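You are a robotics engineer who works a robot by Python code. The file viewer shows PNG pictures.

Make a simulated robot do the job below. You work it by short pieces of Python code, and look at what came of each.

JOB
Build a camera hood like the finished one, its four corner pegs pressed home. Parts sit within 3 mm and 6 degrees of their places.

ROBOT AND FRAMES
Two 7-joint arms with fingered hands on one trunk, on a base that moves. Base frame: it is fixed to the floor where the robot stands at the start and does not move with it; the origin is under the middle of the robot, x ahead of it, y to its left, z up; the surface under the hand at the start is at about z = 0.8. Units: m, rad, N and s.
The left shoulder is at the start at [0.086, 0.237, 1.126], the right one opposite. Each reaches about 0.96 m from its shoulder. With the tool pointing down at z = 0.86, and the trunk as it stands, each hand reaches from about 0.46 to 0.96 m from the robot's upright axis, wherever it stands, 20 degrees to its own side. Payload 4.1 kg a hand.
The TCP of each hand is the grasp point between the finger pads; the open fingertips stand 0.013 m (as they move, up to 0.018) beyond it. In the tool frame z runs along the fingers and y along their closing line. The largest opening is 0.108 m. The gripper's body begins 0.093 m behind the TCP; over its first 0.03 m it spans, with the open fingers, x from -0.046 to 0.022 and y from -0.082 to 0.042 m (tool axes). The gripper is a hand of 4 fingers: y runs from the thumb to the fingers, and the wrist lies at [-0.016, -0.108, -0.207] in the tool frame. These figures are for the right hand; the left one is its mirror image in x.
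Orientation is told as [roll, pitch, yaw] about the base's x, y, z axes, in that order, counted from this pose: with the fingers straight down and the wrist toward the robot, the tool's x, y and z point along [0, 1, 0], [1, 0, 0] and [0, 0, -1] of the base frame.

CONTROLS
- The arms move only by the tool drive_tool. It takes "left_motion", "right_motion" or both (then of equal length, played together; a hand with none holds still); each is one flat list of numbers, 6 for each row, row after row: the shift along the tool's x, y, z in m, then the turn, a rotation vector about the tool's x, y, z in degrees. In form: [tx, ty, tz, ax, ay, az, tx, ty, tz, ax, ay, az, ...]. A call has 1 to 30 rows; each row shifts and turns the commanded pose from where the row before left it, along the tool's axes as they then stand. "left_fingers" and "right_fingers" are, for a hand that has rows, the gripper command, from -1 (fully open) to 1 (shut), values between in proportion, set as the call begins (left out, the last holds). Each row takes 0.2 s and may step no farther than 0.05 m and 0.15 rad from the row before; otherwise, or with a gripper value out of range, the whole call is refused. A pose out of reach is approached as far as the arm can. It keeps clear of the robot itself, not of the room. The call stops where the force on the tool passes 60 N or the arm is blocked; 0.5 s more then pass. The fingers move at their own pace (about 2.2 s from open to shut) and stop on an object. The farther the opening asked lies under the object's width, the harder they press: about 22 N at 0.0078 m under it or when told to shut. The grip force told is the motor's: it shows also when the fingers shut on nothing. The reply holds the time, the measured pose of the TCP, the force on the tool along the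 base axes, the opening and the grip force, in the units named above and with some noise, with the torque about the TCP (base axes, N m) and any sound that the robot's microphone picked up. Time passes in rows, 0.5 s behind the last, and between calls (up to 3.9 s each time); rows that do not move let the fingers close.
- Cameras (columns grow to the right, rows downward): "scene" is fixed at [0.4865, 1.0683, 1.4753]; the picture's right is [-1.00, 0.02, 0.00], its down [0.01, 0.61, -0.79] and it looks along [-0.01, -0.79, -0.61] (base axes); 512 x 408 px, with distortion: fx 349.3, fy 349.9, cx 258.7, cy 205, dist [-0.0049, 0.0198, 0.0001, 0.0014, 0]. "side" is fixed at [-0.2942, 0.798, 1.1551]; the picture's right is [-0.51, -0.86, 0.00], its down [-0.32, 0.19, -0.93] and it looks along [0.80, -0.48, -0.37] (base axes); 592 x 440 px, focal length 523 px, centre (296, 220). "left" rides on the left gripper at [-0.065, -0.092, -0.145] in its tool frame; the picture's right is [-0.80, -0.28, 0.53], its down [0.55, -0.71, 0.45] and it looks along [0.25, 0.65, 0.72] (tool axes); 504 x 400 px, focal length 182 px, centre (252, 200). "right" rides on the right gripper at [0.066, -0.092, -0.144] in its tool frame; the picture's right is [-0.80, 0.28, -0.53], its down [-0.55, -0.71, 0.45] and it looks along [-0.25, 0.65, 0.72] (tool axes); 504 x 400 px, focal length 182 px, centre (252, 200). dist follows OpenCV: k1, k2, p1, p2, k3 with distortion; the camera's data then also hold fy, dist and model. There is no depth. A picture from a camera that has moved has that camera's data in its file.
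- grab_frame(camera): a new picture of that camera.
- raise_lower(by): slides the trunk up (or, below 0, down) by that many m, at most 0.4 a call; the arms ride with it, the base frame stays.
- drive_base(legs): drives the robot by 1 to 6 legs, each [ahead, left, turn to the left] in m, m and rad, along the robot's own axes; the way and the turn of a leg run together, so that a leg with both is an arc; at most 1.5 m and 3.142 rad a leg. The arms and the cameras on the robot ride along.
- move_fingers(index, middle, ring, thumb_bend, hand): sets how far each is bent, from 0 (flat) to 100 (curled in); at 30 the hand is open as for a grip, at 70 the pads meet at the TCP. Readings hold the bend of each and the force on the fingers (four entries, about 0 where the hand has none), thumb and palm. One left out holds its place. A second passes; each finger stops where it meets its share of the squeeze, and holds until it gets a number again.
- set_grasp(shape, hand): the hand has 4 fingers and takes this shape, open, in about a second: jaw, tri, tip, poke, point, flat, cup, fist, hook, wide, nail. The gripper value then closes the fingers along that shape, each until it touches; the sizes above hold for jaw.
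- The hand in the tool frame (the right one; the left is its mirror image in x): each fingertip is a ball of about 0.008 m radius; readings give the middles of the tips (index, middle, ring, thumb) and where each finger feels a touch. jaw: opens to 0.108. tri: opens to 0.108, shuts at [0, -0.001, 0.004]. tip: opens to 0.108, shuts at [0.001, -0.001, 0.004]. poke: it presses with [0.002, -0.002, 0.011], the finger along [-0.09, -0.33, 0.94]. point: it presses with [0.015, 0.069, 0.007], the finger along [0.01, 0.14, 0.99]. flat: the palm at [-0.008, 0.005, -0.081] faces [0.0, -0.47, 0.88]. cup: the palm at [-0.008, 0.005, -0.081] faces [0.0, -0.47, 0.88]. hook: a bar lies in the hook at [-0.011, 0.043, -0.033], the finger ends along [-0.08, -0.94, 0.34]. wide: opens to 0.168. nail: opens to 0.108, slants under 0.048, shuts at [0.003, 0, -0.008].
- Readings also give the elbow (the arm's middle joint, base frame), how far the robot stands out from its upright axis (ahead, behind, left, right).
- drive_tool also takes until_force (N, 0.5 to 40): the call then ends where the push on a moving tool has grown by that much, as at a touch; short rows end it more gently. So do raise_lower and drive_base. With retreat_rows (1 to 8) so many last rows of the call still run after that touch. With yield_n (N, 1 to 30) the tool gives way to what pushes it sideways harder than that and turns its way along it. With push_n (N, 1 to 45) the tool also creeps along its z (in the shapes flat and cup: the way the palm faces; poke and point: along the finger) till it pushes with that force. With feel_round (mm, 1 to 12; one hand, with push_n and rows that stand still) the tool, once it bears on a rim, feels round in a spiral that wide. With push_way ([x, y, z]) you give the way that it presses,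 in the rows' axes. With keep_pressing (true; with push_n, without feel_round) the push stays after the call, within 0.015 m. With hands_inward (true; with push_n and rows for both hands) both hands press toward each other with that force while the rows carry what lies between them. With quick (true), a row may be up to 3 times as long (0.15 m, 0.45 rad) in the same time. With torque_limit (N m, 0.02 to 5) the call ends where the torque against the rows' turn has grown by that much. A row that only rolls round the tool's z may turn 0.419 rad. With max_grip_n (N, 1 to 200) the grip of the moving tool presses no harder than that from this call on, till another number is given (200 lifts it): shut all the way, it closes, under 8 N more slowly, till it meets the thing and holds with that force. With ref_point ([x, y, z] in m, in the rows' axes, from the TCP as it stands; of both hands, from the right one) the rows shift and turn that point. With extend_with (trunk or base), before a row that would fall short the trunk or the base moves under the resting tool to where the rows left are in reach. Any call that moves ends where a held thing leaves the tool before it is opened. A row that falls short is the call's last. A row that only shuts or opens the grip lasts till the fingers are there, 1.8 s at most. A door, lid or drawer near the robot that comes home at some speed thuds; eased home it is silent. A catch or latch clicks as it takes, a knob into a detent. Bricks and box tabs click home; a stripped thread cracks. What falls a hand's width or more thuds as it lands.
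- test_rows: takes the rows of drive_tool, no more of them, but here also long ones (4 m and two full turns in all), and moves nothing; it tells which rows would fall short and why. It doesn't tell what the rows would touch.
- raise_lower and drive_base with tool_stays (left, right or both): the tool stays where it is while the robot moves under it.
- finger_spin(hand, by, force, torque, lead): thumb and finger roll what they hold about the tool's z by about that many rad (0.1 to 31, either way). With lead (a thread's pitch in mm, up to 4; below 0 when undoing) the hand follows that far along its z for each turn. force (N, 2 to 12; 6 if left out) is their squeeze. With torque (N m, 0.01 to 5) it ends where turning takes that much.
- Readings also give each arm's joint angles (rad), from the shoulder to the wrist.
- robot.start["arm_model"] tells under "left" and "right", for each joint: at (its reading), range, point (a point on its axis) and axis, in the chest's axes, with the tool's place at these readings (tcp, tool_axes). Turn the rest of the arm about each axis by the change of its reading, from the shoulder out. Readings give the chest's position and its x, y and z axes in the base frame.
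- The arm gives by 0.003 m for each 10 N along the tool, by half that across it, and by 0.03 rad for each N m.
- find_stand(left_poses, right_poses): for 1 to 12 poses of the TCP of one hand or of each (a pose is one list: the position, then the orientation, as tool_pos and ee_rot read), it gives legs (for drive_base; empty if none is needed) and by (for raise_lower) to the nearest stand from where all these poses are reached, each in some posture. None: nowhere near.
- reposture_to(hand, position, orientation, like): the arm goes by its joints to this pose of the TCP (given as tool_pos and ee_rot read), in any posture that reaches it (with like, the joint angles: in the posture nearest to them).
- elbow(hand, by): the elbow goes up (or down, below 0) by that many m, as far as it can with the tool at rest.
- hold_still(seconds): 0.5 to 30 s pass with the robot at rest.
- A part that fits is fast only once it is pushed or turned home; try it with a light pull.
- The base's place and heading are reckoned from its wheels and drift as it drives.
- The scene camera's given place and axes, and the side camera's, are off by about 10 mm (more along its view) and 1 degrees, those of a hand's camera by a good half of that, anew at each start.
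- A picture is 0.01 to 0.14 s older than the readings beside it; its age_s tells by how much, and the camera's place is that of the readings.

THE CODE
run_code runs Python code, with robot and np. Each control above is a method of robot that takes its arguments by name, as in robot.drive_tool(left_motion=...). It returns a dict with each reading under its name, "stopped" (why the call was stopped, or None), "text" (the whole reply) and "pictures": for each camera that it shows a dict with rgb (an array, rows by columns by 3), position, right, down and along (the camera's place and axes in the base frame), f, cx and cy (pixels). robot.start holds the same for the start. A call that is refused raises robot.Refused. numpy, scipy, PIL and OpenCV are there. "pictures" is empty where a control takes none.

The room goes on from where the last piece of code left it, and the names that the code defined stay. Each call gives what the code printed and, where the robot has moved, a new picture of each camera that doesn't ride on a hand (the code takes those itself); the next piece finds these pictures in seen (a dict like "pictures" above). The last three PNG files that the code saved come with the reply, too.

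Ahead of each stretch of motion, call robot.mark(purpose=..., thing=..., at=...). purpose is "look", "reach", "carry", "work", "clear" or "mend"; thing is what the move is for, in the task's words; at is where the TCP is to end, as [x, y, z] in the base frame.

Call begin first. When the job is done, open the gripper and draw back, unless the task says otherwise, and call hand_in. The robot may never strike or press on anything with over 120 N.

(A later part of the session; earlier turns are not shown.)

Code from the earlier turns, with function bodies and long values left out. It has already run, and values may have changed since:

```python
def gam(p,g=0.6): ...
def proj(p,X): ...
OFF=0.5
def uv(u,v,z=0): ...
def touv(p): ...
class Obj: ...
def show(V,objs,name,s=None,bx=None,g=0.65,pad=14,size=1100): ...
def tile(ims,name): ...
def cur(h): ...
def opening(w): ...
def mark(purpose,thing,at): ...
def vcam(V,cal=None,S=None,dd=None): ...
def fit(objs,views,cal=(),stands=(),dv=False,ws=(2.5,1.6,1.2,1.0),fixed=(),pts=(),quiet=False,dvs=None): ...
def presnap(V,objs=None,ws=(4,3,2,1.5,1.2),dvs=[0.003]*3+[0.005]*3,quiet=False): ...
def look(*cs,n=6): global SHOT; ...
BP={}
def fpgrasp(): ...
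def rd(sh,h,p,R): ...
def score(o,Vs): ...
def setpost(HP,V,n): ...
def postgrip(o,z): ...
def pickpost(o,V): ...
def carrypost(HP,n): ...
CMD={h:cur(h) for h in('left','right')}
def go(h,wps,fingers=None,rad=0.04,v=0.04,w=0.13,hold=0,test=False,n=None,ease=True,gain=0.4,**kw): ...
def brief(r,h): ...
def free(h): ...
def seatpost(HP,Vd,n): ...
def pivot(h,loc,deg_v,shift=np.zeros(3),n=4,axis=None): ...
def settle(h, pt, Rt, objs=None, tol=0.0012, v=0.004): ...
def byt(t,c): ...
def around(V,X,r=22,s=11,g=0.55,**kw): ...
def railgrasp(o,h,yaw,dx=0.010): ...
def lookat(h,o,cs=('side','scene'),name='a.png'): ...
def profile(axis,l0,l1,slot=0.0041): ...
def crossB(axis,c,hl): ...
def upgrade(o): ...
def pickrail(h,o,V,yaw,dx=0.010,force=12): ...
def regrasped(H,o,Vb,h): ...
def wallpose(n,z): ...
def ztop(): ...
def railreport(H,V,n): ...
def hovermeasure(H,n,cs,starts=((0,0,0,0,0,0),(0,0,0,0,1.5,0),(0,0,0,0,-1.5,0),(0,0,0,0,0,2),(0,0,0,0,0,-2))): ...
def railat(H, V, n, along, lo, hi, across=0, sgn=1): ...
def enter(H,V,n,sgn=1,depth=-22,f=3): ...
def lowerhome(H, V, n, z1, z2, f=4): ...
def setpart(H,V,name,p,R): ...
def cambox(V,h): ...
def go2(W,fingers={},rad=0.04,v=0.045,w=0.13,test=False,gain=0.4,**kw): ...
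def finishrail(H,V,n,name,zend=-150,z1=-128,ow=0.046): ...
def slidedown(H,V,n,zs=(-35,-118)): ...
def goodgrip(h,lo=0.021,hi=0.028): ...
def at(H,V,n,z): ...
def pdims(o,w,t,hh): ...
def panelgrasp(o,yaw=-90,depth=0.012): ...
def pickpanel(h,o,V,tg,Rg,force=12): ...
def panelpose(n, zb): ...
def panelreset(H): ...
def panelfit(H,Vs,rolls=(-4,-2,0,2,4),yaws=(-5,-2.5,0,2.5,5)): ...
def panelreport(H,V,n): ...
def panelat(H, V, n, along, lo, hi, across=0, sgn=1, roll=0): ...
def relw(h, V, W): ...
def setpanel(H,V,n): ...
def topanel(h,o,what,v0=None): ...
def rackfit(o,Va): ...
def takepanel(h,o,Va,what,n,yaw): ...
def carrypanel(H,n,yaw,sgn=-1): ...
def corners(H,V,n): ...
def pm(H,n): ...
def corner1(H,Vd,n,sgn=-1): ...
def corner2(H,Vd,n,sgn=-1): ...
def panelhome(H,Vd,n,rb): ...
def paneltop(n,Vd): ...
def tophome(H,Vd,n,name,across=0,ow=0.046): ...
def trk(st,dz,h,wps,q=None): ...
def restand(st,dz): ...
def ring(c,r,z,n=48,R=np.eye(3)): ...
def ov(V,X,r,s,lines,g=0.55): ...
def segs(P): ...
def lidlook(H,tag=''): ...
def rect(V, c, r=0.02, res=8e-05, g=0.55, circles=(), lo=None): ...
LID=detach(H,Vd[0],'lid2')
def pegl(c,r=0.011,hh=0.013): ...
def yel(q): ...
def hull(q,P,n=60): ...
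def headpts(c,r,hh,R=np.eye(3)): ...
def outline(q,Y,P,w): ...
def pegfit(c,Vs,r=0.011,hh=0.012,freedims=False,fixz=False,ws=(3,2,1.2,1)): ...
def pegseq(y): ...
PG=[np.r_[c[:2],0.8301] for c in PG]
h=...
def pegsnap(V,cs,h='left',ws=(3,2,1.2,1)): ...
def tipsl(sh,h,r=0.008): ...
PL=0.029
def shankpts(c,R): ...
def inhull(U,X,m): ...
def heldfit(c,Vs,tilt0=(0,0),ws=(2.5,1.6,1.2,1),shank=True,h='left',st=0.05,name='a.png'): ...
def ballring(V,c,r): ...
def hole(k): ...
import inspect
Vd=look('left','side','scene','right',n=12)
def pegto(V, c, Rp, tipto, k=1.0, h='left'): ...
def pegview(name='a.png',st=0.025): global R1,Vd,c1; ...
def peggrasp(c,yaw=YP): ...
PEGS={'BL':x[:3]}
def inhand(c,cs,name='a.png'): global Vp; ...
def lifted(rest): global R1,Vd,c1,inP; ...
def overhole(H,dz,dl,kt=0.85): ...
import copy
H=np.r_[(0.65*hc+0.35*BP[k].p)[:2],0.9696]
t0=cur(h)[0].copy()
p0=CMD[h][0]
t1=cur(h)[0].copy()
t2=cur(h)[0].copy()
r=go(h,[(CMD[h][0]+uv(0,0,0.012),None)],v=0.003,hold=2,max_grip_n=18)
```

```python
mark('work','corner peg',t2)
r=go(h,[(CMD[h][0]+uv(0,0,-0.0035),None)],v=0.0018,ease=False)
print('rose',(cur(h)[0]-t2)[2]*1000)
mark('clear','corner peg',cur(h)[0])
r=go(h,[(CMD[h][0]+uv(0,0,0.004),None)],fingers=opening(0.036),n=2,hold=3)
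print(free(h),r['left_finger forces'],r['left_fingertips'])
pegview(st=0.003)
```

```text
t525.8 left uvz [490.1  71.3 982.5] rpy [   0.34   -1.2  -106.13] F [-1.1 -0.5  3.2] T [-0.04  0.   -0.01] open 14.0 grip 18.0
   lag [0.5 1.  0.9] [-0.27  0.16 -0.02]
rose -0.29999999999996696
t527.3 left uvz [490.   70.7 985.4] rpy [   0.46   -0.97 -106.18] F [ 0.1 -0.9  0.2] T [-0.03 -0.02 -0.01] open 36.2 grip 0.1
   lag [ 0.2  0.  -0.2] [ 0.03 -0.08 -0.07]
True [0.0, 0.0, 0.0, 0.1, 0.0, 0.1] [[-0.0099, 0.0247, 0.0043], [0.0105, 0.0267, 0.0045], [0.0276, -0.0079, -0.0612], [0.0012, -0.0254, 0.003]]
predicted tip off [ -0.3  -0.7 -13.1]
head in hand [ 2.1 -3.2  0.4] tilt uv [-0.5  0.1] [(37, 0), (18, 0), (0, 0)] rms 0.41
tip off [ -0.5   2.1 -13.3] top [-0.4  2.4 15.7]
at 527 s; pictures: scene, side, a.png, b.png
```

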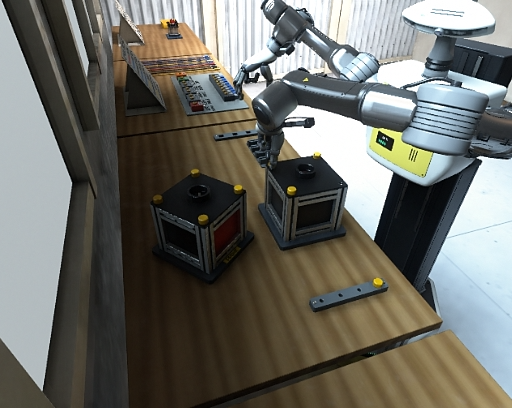

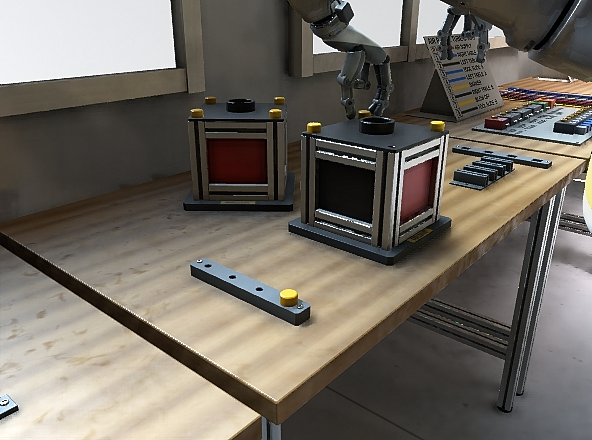

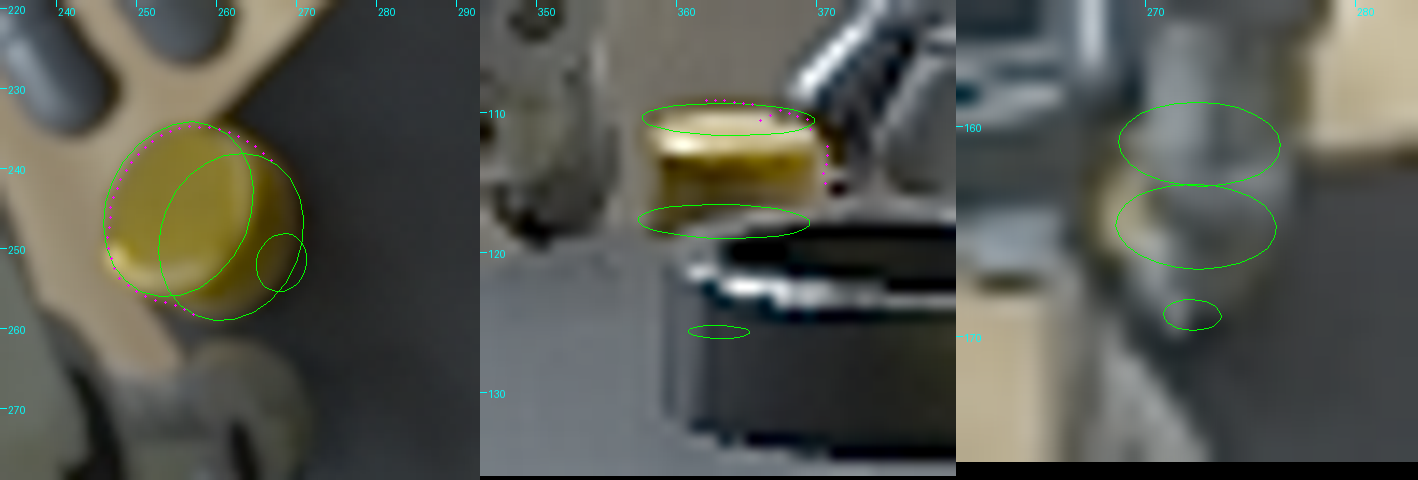

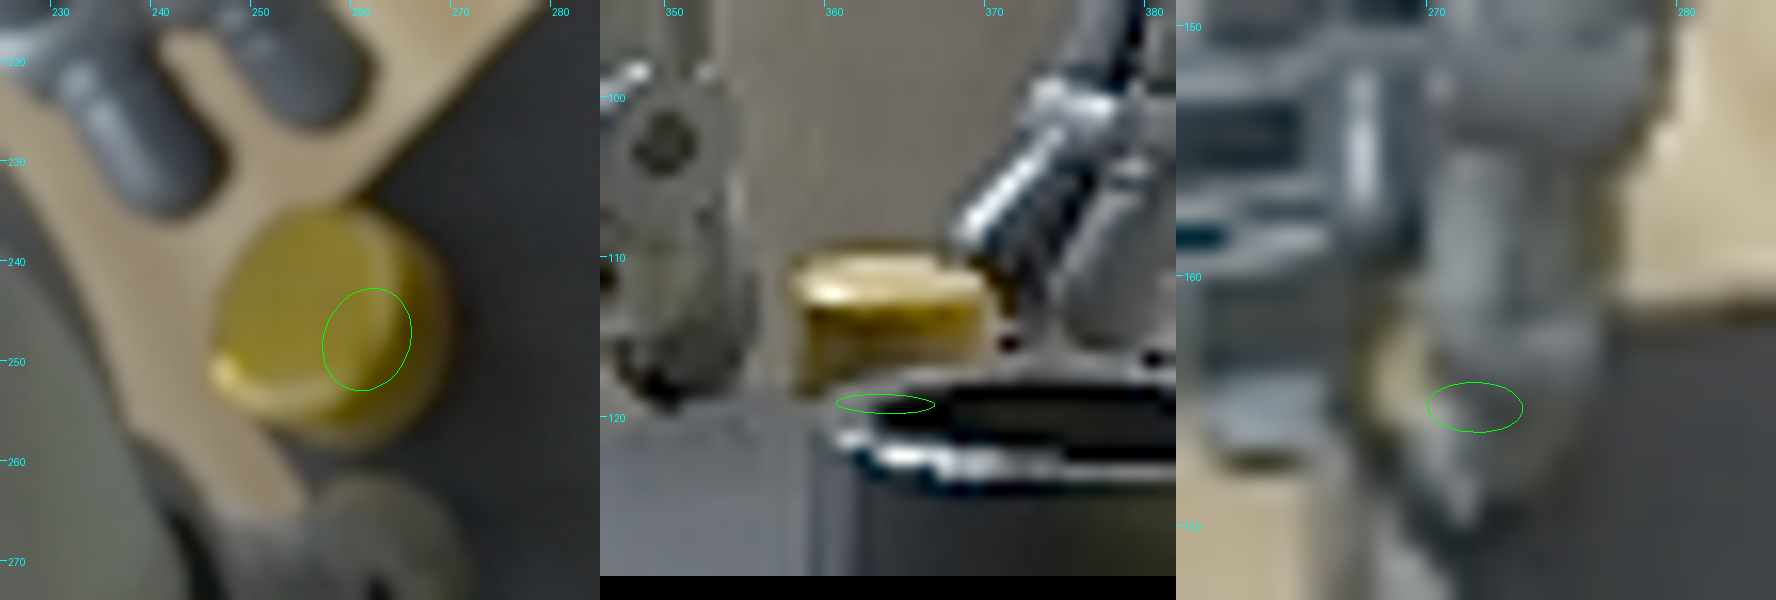

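```python
V=Vd[1]; q=vcam(V)
cs={'BL':np.r_[PEGS['BL'][:2],0.9833],'FR':np.r_[PEGS['FR'][:2],0.9833],'BR':np.r_[H[:2],0.9833]}
tile([ov(V,c-[0,0,0.005],14,20,pegl(c,0.0108,0.0128)) for c in cs.values()],'a.png')
Y=yel(q); G=gam(q,1.0).astype(float)
for kk,c in cs.items():
    U=proj(q,ring(c,0.0108,0)); u=int(round(U[:,0].mean()-OFF)); v0=int(U[:,1].min())-4
    print(kk,'top outline at',round(U[:,1].min(),2),'rows from',v0,np.round(G[v0:v0+9,u-2:u+2,0].mean(1)).astype(int))
```

```text
BL top outline at 122.28 rows from 118 [ 68  68  68  54 139 255 255 193  80]
FR top outline at 120.64 rows from 116 [ 46  48  60  16  40 255 250 249 106]
BR top outline at 110.35 rows from 106 [ 58  58  55  43 175 170 162  54  24]
at 527 s; pictures: a.png
```

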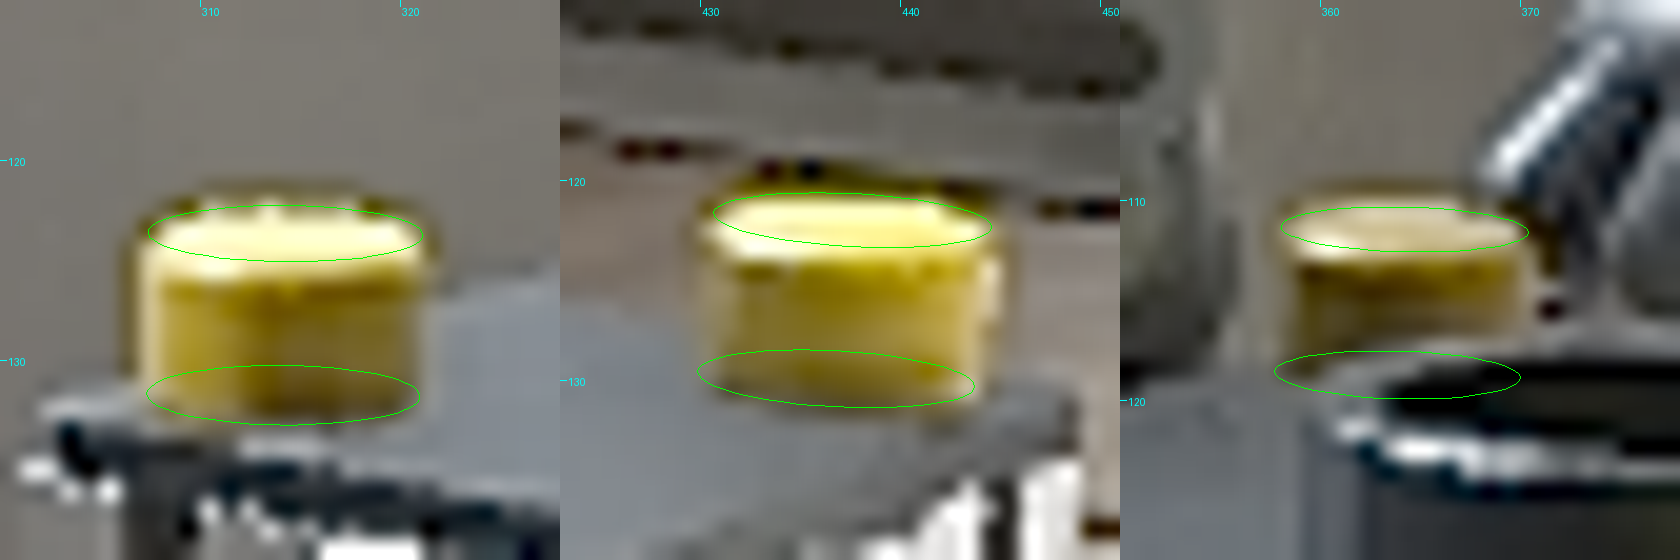

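```python
PEGS['BR']=cs['BR']
j=0; pg,Rg=peggrasp(PG[j]); pg=pg+[0,0,0.0005]
dlh=np.r_[uv(-0.0048,-0.0008,0.0003),0,0,0]
p0=CMD[h][0]; u0=touv(p0)
W=[(p0+[0,0,0.05],None),(uv(touv(pg)[0]+0.03,0.32,1.035),Rg),(pg+[0,0,0.13],Rg),(pg-dlh[:3]+[0,0,0.028],Rg)]
print(go(h,W,test=True))
mark('reach','corner peg',W[-1][0])
r=go(h,W,v=0.035,fingers=opening(0.036))
Vp=look('left','side','scene',n=12)
Vp[0]['shot'].dl[h]=dlh.copy()
for V in Vp: presnap(V)
pegsnap(Vp[0],PG[:j+1])
fit([LID]+list(BP.values()),Vp[1:3],dv=False)
for kk,c in PEGS.items():
    x,ns,rms=pegfit(c,Vp[1:3],0.0108,0.0128); print(kk,np.round(touv(x[:3])*1000,1),ns,rms)
tile([ov(Vp[0],PG[j],60,5,sum([pegl(c) for c in PG[:j+1]],[])),ov(Vp[1],PG[j],50,6,sum([pegl(c) for c in PG[:j+1]],[]))],'a.png')
```

```text
True
t532.0 left uvz [347.7 430.5 856.7] rpy [   0.06   -0.23 -106.01] F [ 0.4  1.1 -0.5] T [ 0.02 -0.02  0.  ] open 36.8 grip 0.0
   lag [ 0.2 -1.2 -2.4] [-0.24  0.01 -0.01]
rms px 0.67 n 407
 dl 532.0 left [-1.4 -2.5  1.3] [  2.   -9.7 -10.8] sd [0.9 1.4 0.5 1.7 2.1 2.3]
rms px 0.37 n 935
rms px 0.41 n 1357
dl [-5.6  0.2  1.2] [  5.1  -8.5 -10.8] rms 0.24
rms px 0.37 n 944
lid2    uvz [419.3 140.  969.2] rpy [ 0.   0.  -0.6] sd [0.37 0.56 0.25 6.01]
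BL      uvz [488.8 210.6 965.4] rpy [ 0.03 -0.02  0.25] sd [ 0.46  1.08  0.7   8.74  5.03 16.29]
BR      uvz [489.1  70.1 965.6] rpy [0.01 0.08 0.04] sd [ 0.53  1.32  0.74  9.45  5.89 17.3 ]
FL      uvz [348.1 209.6 965.7] rpy [-0.06 -0.05  0.47] sd [ 0.46  0.47  0.41  5.07  4.88 12.2 ]
FR      uvz [348.8  69.4 965.3] rpy [ 0.01 -0.1   0.68] sd [ 1.01  1.09  0.61  7.75  7.34 13.4 ]
BL [489.  209.7 983.8] [43, 60] 0.5905674363127609
FR [349.6  69.  983.2] [52, 60] 0.36763349066878975
BR [489.8  69.7 985.5] [25, 60] 0.5186988856165494
at 532 s; pictures: scene, side, a.png
```

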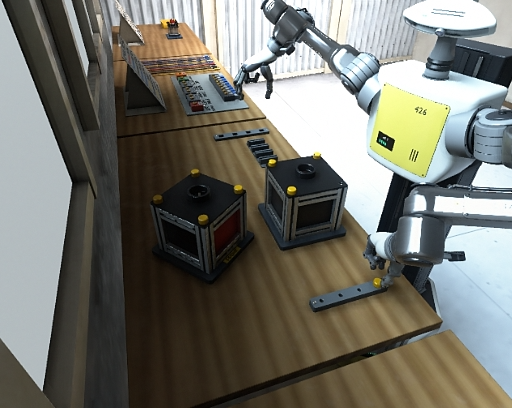

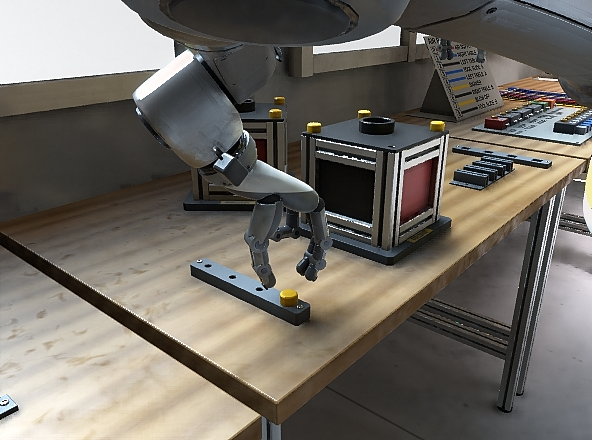

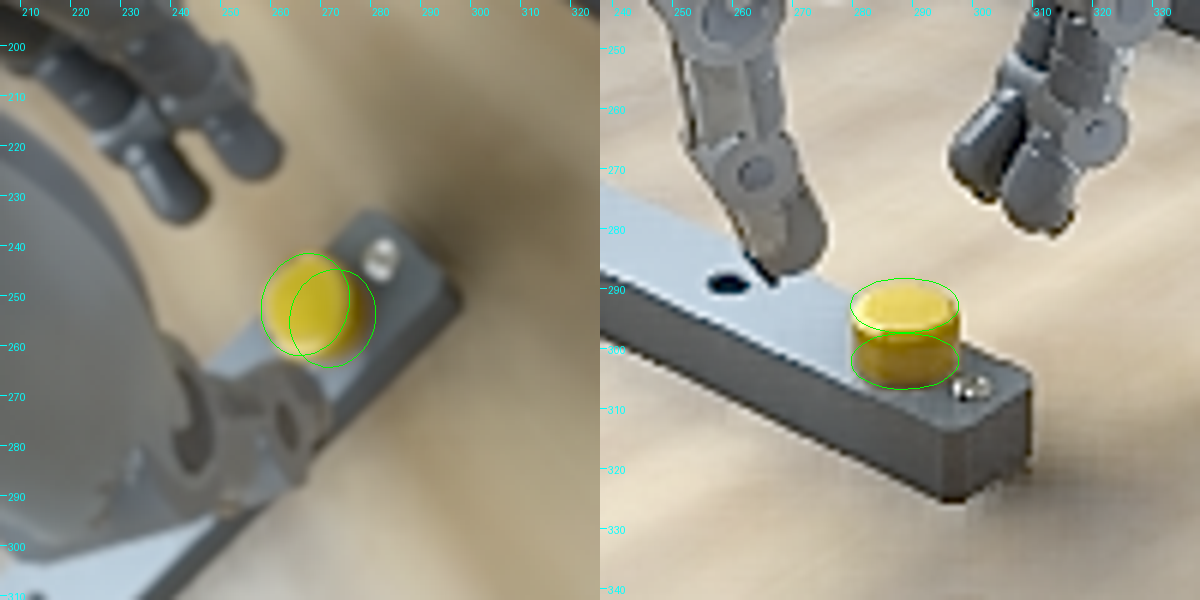

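```python
cs={'BL':uv(0.489,0.2097,0.9833),'FR':uv(0.3496,0.069,0.9833),'BR':uv(0.4896,0.0697,0.9833)}
tile([ov(Vp[1],c-[0,0,0.005],14,20,pegl(c,0.0108,0.0128)) for c in cs.values()],'a.png')
tile([ov(Vp[2],c-[0,0,0.005],10,28,pegl(c,0.0108,0.0128)) for c in cs.values()],'b.png')
for V in Vp[1:]:
    q=vcam(V); Y=yel(q)
    for kk,c in cs.items():
        U=proj(q,headpts(c,0.0108,0.0128)); u=int(round(U[:,0].mean()-OFF)); v0=int(U[:,1].min())-3; v1=int(U[:,1].max())+4
        print(V['cam'],kk,'outline',round(U[:,1].min(),2),round(U[:,1].max(),2),'rows from',v0,np.round(Y[v0:v1,u-1:u+2].mean(1)/Y[v0:v1,u-1:u+2].max()*100).astype(int))
```

```text
side BL outline 122.48 133.29 rows from 119 [ 16  23  54  54  46  56  82  84  65  72  68  64  55  40   7  -8 -19 -14]
side FR outline 120.8 131.4 rows from 117 [11 12 30 60 46 67 70 98 78 79 73 70 67 55 34  2 -7 -6]
side BR outline 110.46 119.93 rows from 107 [ 20  31  74  41  59  59  93  58  65  50  21  -2 -10 -13 -13 -15]
scene BL outline 186.19 195.05 rows from 183 [-14  -2  45  69  80  98  97  83  91  87  79  64  49  18   6   7]
scene FR outline 151.9 159.25 rows from 148 [  0   1   5  19  52  76  77  75  96  82  57  36  -1 -13 -17]
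scene BR outline 159.35 167.04 rows from 156 [-27  -9  35  70  79  93  80  92  83  75  57  32  -1  -7  -8]
at 532 s; pictures: a.png, b.png
```

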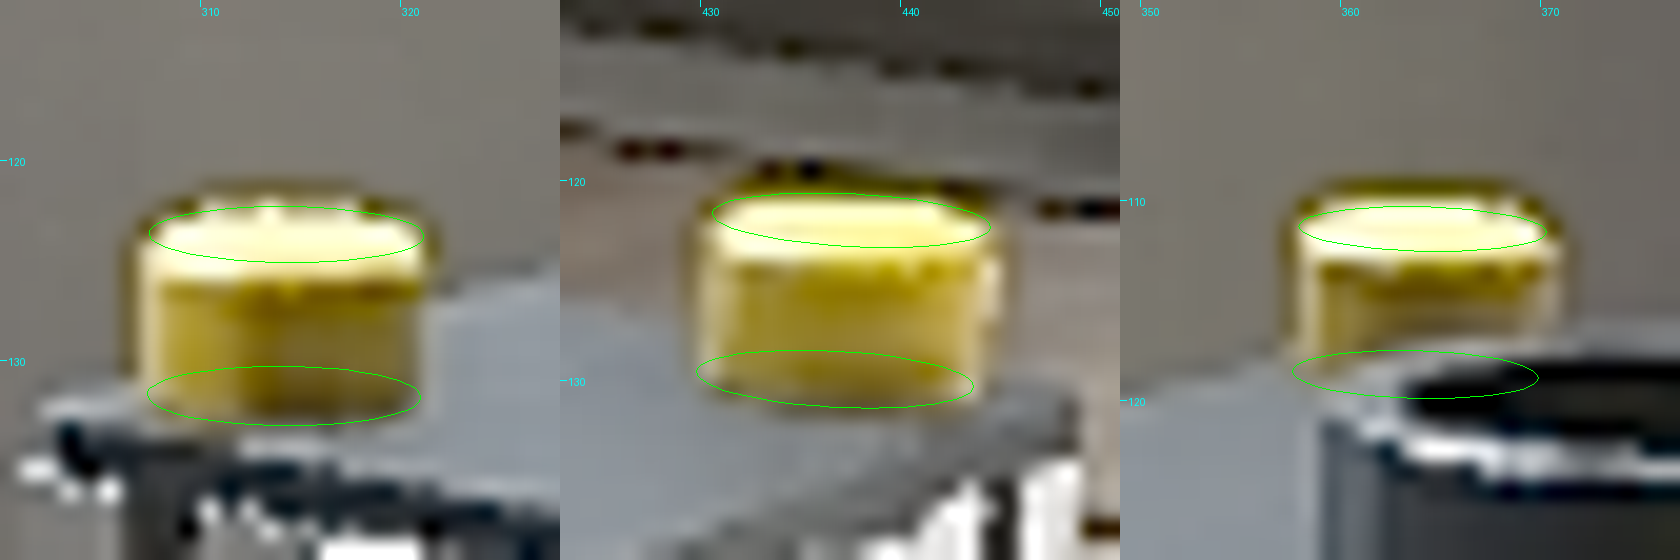

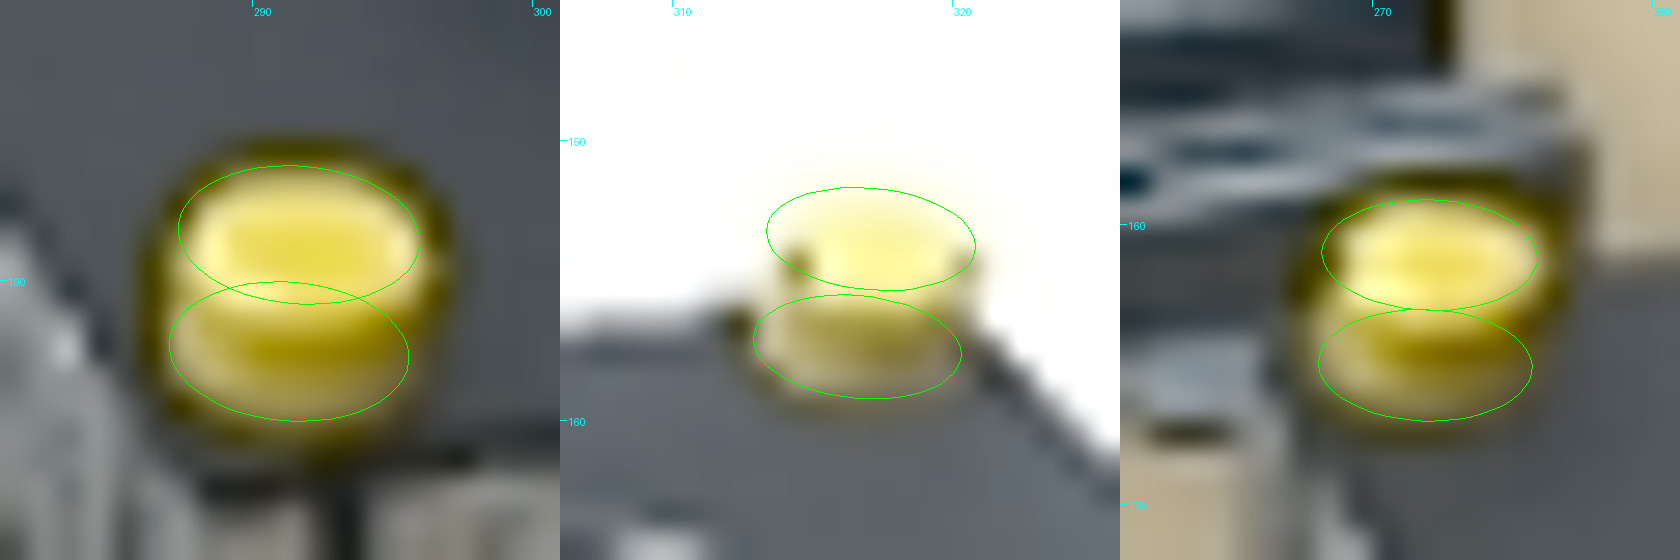

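```python
Vp[0]['shot'].dl[h]=np.r_[uv(-0.0045,-0.0005,0.0005),0.003,0,-0.002]
pegsnap(Vp[0],PG[:1])
t,R=Vp[0]['shot'].pose(h); print(np.round(R.T@(PG[0]-t)*1000,1))
W=relw(h,Vp[0],[(rd(Vp[0]['shot'],h,pg,Rg)[0],Rg)])
lag=cur(h)[0]-CMD[h][0]
print(np.round(touv(W[0][0]-CMD[h][0])*1000,1),np.round(touv(lag)*1000,1))
mark('reach','corner peg',W[0][0])
r=go(h,[(W[0][0]+0.6*lag,W[0][1])],v=0.008,until_force=4)
inhand(PG[j],PG[:j+1])
```

```text
dl [-5.4  0.3  1.5] [ 3.1  0.  -2. ] rms 0.23
[ 3.7 -2.  28.1]
[  0.4   0.1 -26.8] [ 0.1 -0.7 -1.4]
t533.7 left uvz [347.5 428.5 830.5] rpy [   0.06   -0.34 -106.01] F [0.4 0.5 0. ] T [ 0.03 -0.   -0.01] open 36.8 grip 0.0
   lag [-0.5 -2.4 -0. ] [-0.49  0.04 -0.02]
dl [-5.   0.4  0.9] [ 3.2 -0.1 -2. ] rms 0.25
peg in hand [ 2.9 -3.8  1.3]
at 534 s; pictures: scene, side, a.png
```

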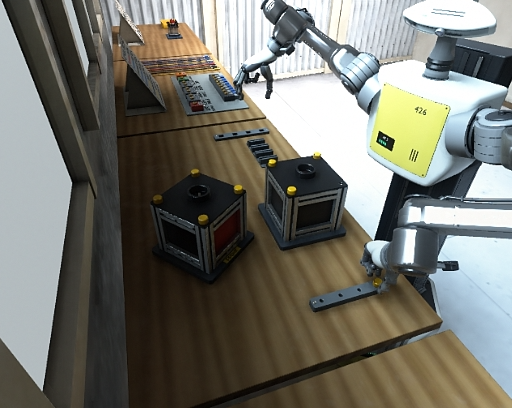

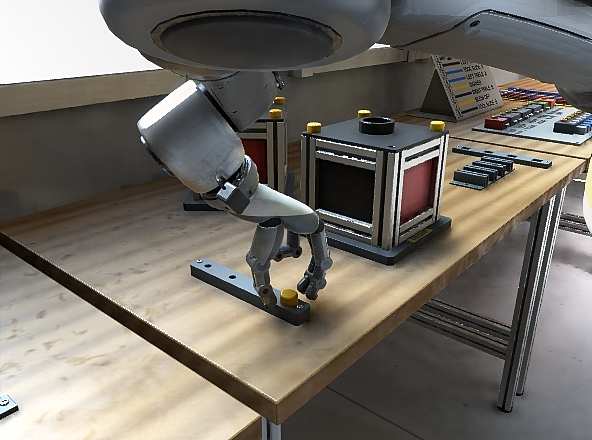

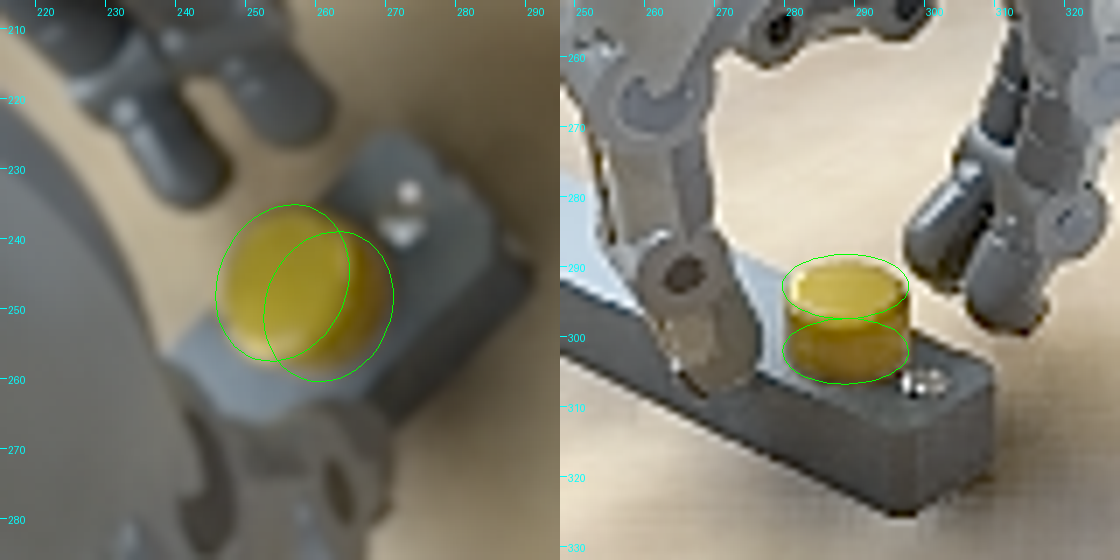

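```python
W=relw(h,Vp[0],[(rd(Vp[0]['shot'],h,pg,Rg)[0],Rg)])
dp=W[0][0]-CMD[h][0]; lag=cur(h)[0]-CMD[h][0]; print(np.round(touv(dp)*1000,1))
mark('reach','corner peg',W[0][0])
r=go(h,[(CMD[h][0]+0.9*dp+0.4*lag+[0,0,0.0002],None)],fingers=1,n=1,hold=4,max_grip_n=20)
print(r['left_finger forces'],r['left_fingertips'],r['left_bend'])
inhand(PG[j],PG[:j+1],'b.png')
t,R=Vp[0]['shot'].pose(h); e=R.T@(PG[j]-t)
assert -0.0015<e[2]<0.003 and min(np.array(r['left_finger forces'])[[0,1,4]])>3
k='FL'; H=hole(k)
inP=(e,R.T)
mark('carry','corner peg',H+[0,0,0.037])
r=go(h,[(CMD[h][0]+[0,0,0.034],None)],v=0.008,until_force=12)
print(r['left_finger forces'],r['left_fingertips'],r['left_bend'])
dl0=Vp[0]['shot'].dl[h].copy(); Vd=look('left','side','scene',n=10); Vd[0]['shot'].dl[h]=dl0
for V in Vd[1:]: presnap(V,quiet=True)
t,R=Vd[0]['shot'].pose(h); c0=t+R@inP[0]
c1,R1=heldfit(c0,Vd,(0,0),st=0.04); inP=(R.T@(c1-t),R.T@R1)
```

```text
[ 0.1  2.1 -0. ]
t535.2 left uvz [348.2 431.4 830.1] rpy [   0.06   -0.34 -106.01] F [-0.5  0.5  2.2] T [-0.04  0.03 -0.03] open 13.4 grip 14.5
   lag [ 0.4  0.2 -0.6] [-0.29  0.03 -0.01]
[12.4, 9.2, 0.0, 0.1, 18.4, 0.1] [[-0.01, 0.014, 0.0052], [0.0097, 0.0119, 0.0039], [0.0271, -0.0065, -0.0627], [0.0007, -0.0168, 0.0023]] [65.0, 67.0, 97.0, 64.0]
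dl [-3.9 -1.3 -0.8] [ 3.3 -0.1 -2. ] rms 0.35
peg in hand [ 1.5 -2.2 -0.8]
t537.3 left uvz [345.9 431.6 865.7] rpy [   0.06   -0.23 -106.01] F [-0.2 -0.6  0.3] T [ 0.02 -0.02 -0.05] open 11.7 grip 14.2
   lag [-2.   0.2  1.2] [-0.07 -0.02 -0.01]
[9.7, 6.5, 0.0, 0.0, 13.5, 0.1] [[-0.0085, 0.0145, 0.0045], [0.0096, 0.0133, 0.0039], [0.0264, -0.0037, -0.071], [0.0007, -0.0168, 0.0023]] [65.0, 66.0, 100.0, 65.0]
head in hand [ 2.  -1.6  0.8] tilt uv [ 1.4 -1. ] [(32, 0), (30, 29), (21, 11)] rms 0.39
at 537 s; pictures: scene, side, b.png, a.png
```

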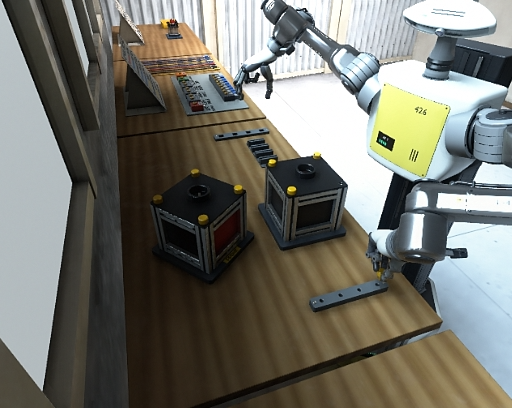

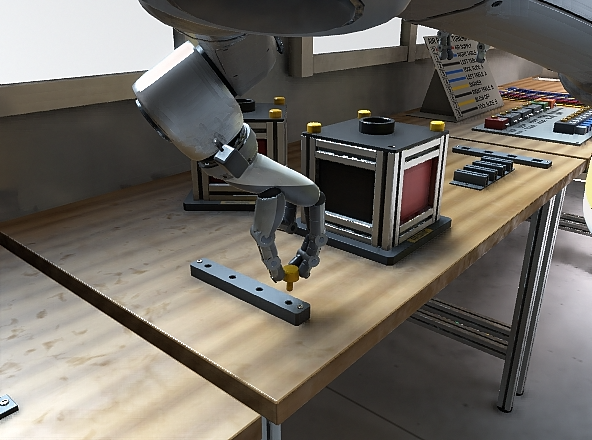

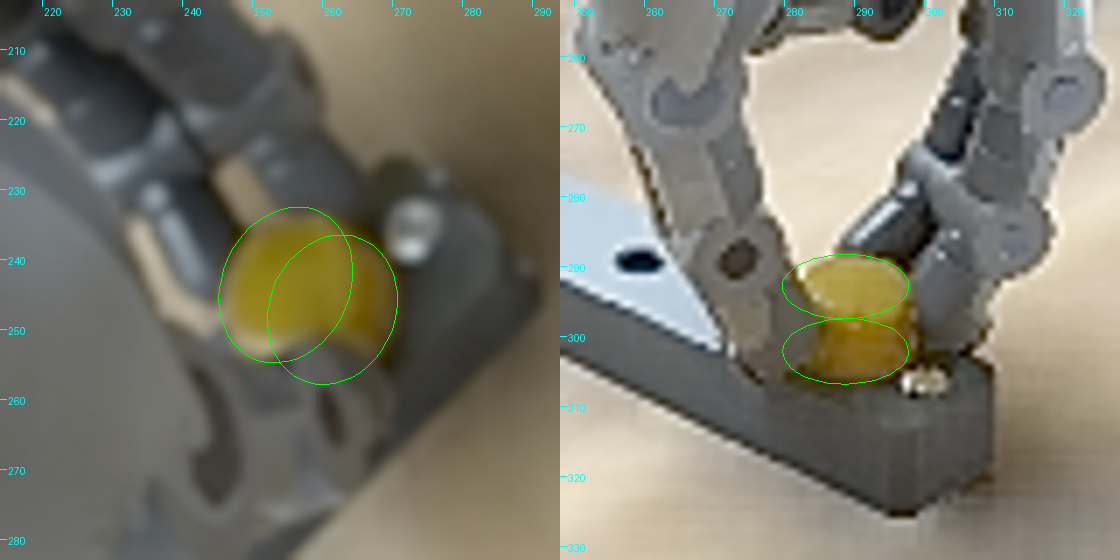

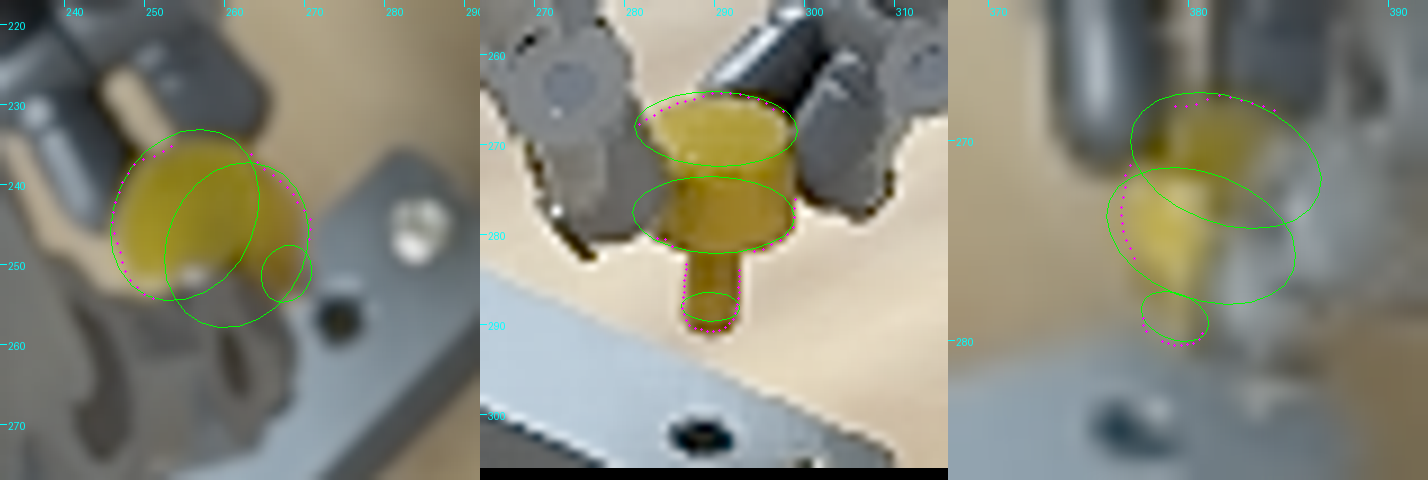

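```python
print(np.round(touv(H)*1000,1))
DLH=np.r_[uv(-0.0042,-0.001,0.0008),0.004,0,0]
pH,RH=overhole(H,0.007,DLH); p0=CMD[h][0]; a=touv(p0); b=touv(pH)
W=[(uv(a[0],a[1]-0.015,0.96),None),(uv(b[0],0.32,1.035),RH),(pH+[0,0,0.03],RH),(pH,RH)]
print(go(h,W,test=True))
mark('carry','corner peg',pH)
r=go(h,W,v=0.03)
Vd[0]['shot'].dl[h]=DLH.copy()
pegview(st=0.015)
fit([LID,BP['FL']],Vd,dv=False)
hc=LID.p+LID.R@[-.07,.07,0]; print(np.round(touv(hc)*1000,1),np.round(touv(BP[k].p)*1000,1))
```

```text
[348.9 210.  969.2]
True
t540.6 left uvz [ 354.4  210.1 1003.7] rpy [  -0.63   -1.38 -106.13] F [-0.7  0.1 -0.1] T [ 0.02 -0.03  0.  ] open 9.9 grip 13.9
   lag [ 3.8  0.1 -1.6] [ 0.35  0.11 -0.14]
predicted tip off [ 2.4 -1.1  6.9]
head in hand [ 1.6 -0.4  2. ] tilt uv [ 4.8 -0.1] [(31, 12), (16, 40), (22, 0)] rms 0.50
tip off [ 1.8 -0.1  5.9] top [ 1.7 -2.5 34.8]
rms px 0.48 n 906
lid2    uvz [419.5 139.3 969.2] rpy [ 0.   0.  -0.6] sd [0.28 0.27 0.15 3.43]
FL      uvz [348.2 209.6 965.2] rpy [-0.02 -0.04  0.63] sd [ 0.31  0.33  0.32  3.22  3.11 11.07]
[350.2 210.  969.2] [348.2 209.6 965.2]
at 541 s; pictures: scene, side, a.png, b.png
```

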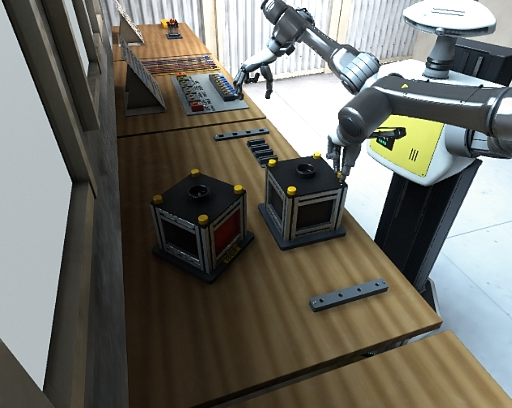

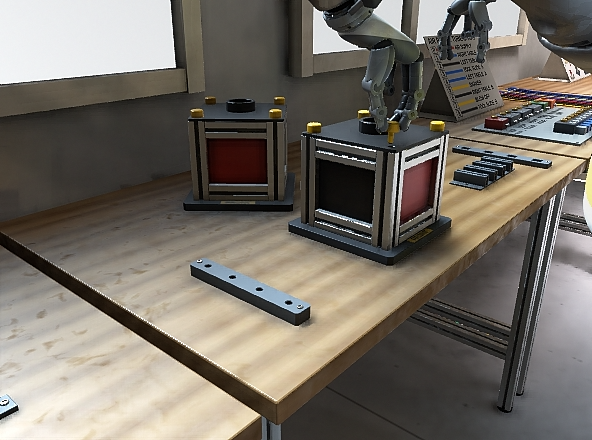

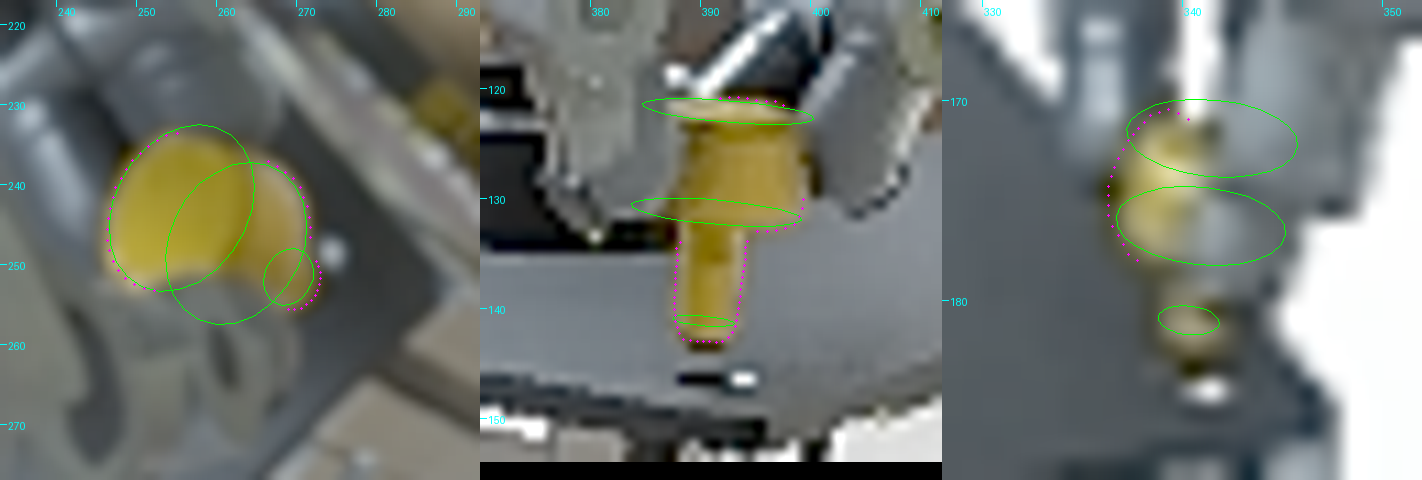

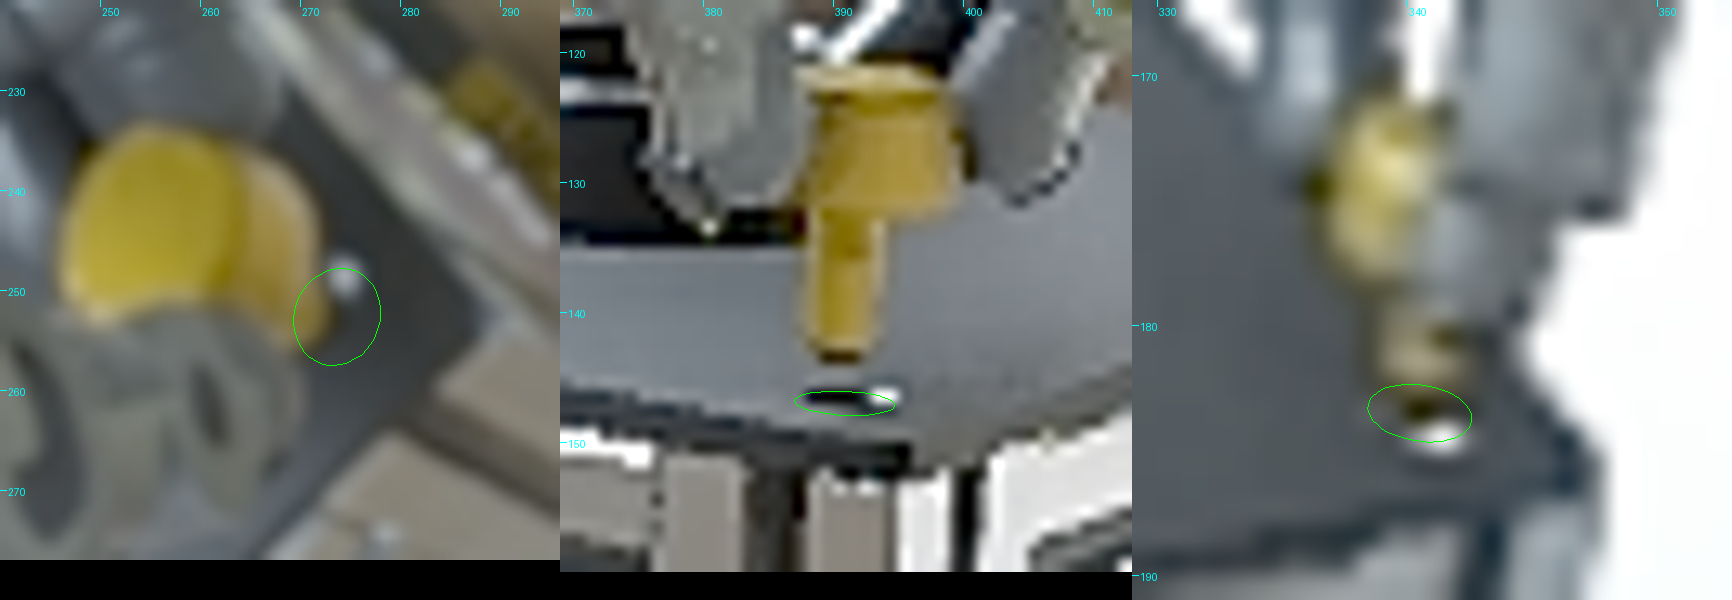

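```python
print(np.round(touv(Vd[0]['shot'].dl[h][:3])*1000,1),np.round(Vd[0]['shot'].dl[h][3:]*1000,1))
presnap(Vd[0])
sq=np.array([LID.p+LID.R@[a*.08,b_*.08,0] for a,b_ in((1,1),(1,-1),(-1,-1),(-1,1),(1,1))])
sq=np.vstack([np.linspace(sq[i],sq[i+1],30) for i in range(4)])
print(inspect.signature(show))
print(LID.__dict__.keys())
tile([ov(Vd[0],H,45,10,[sq,ring(hc,0.0054,0),ring(BP[k].p,0.004,0)]),ov(Vd[1],H,45,10,[sq,ring(hc,0.0054,0)])],'a.png')
for st in (0.03,0.08):
    c1,R1=heldfit(c1,Vd,(0.04,0.02),st=st,name='b.png'); print(np.round(touv(c1+R1@[0,0,-PL])*1000,1))
```

```text
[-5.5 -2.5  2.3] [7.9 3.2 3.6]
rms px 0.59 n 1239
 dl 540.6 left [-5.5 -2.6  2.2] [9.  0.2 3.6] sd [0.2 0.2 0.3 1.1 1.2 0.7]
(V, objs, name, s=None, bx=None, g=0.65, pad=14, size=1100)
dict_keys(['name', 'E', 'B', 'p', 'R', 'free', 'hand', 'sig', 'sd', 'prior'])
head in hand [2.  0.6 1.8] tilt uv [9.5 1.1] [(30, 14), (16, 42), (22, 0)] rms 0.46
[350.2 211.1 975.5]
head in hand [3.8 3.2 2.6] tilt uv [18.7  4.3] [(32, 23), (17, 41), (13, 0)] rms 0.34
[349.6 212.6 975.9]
at 541 s; pictures: a.png, b.png
```

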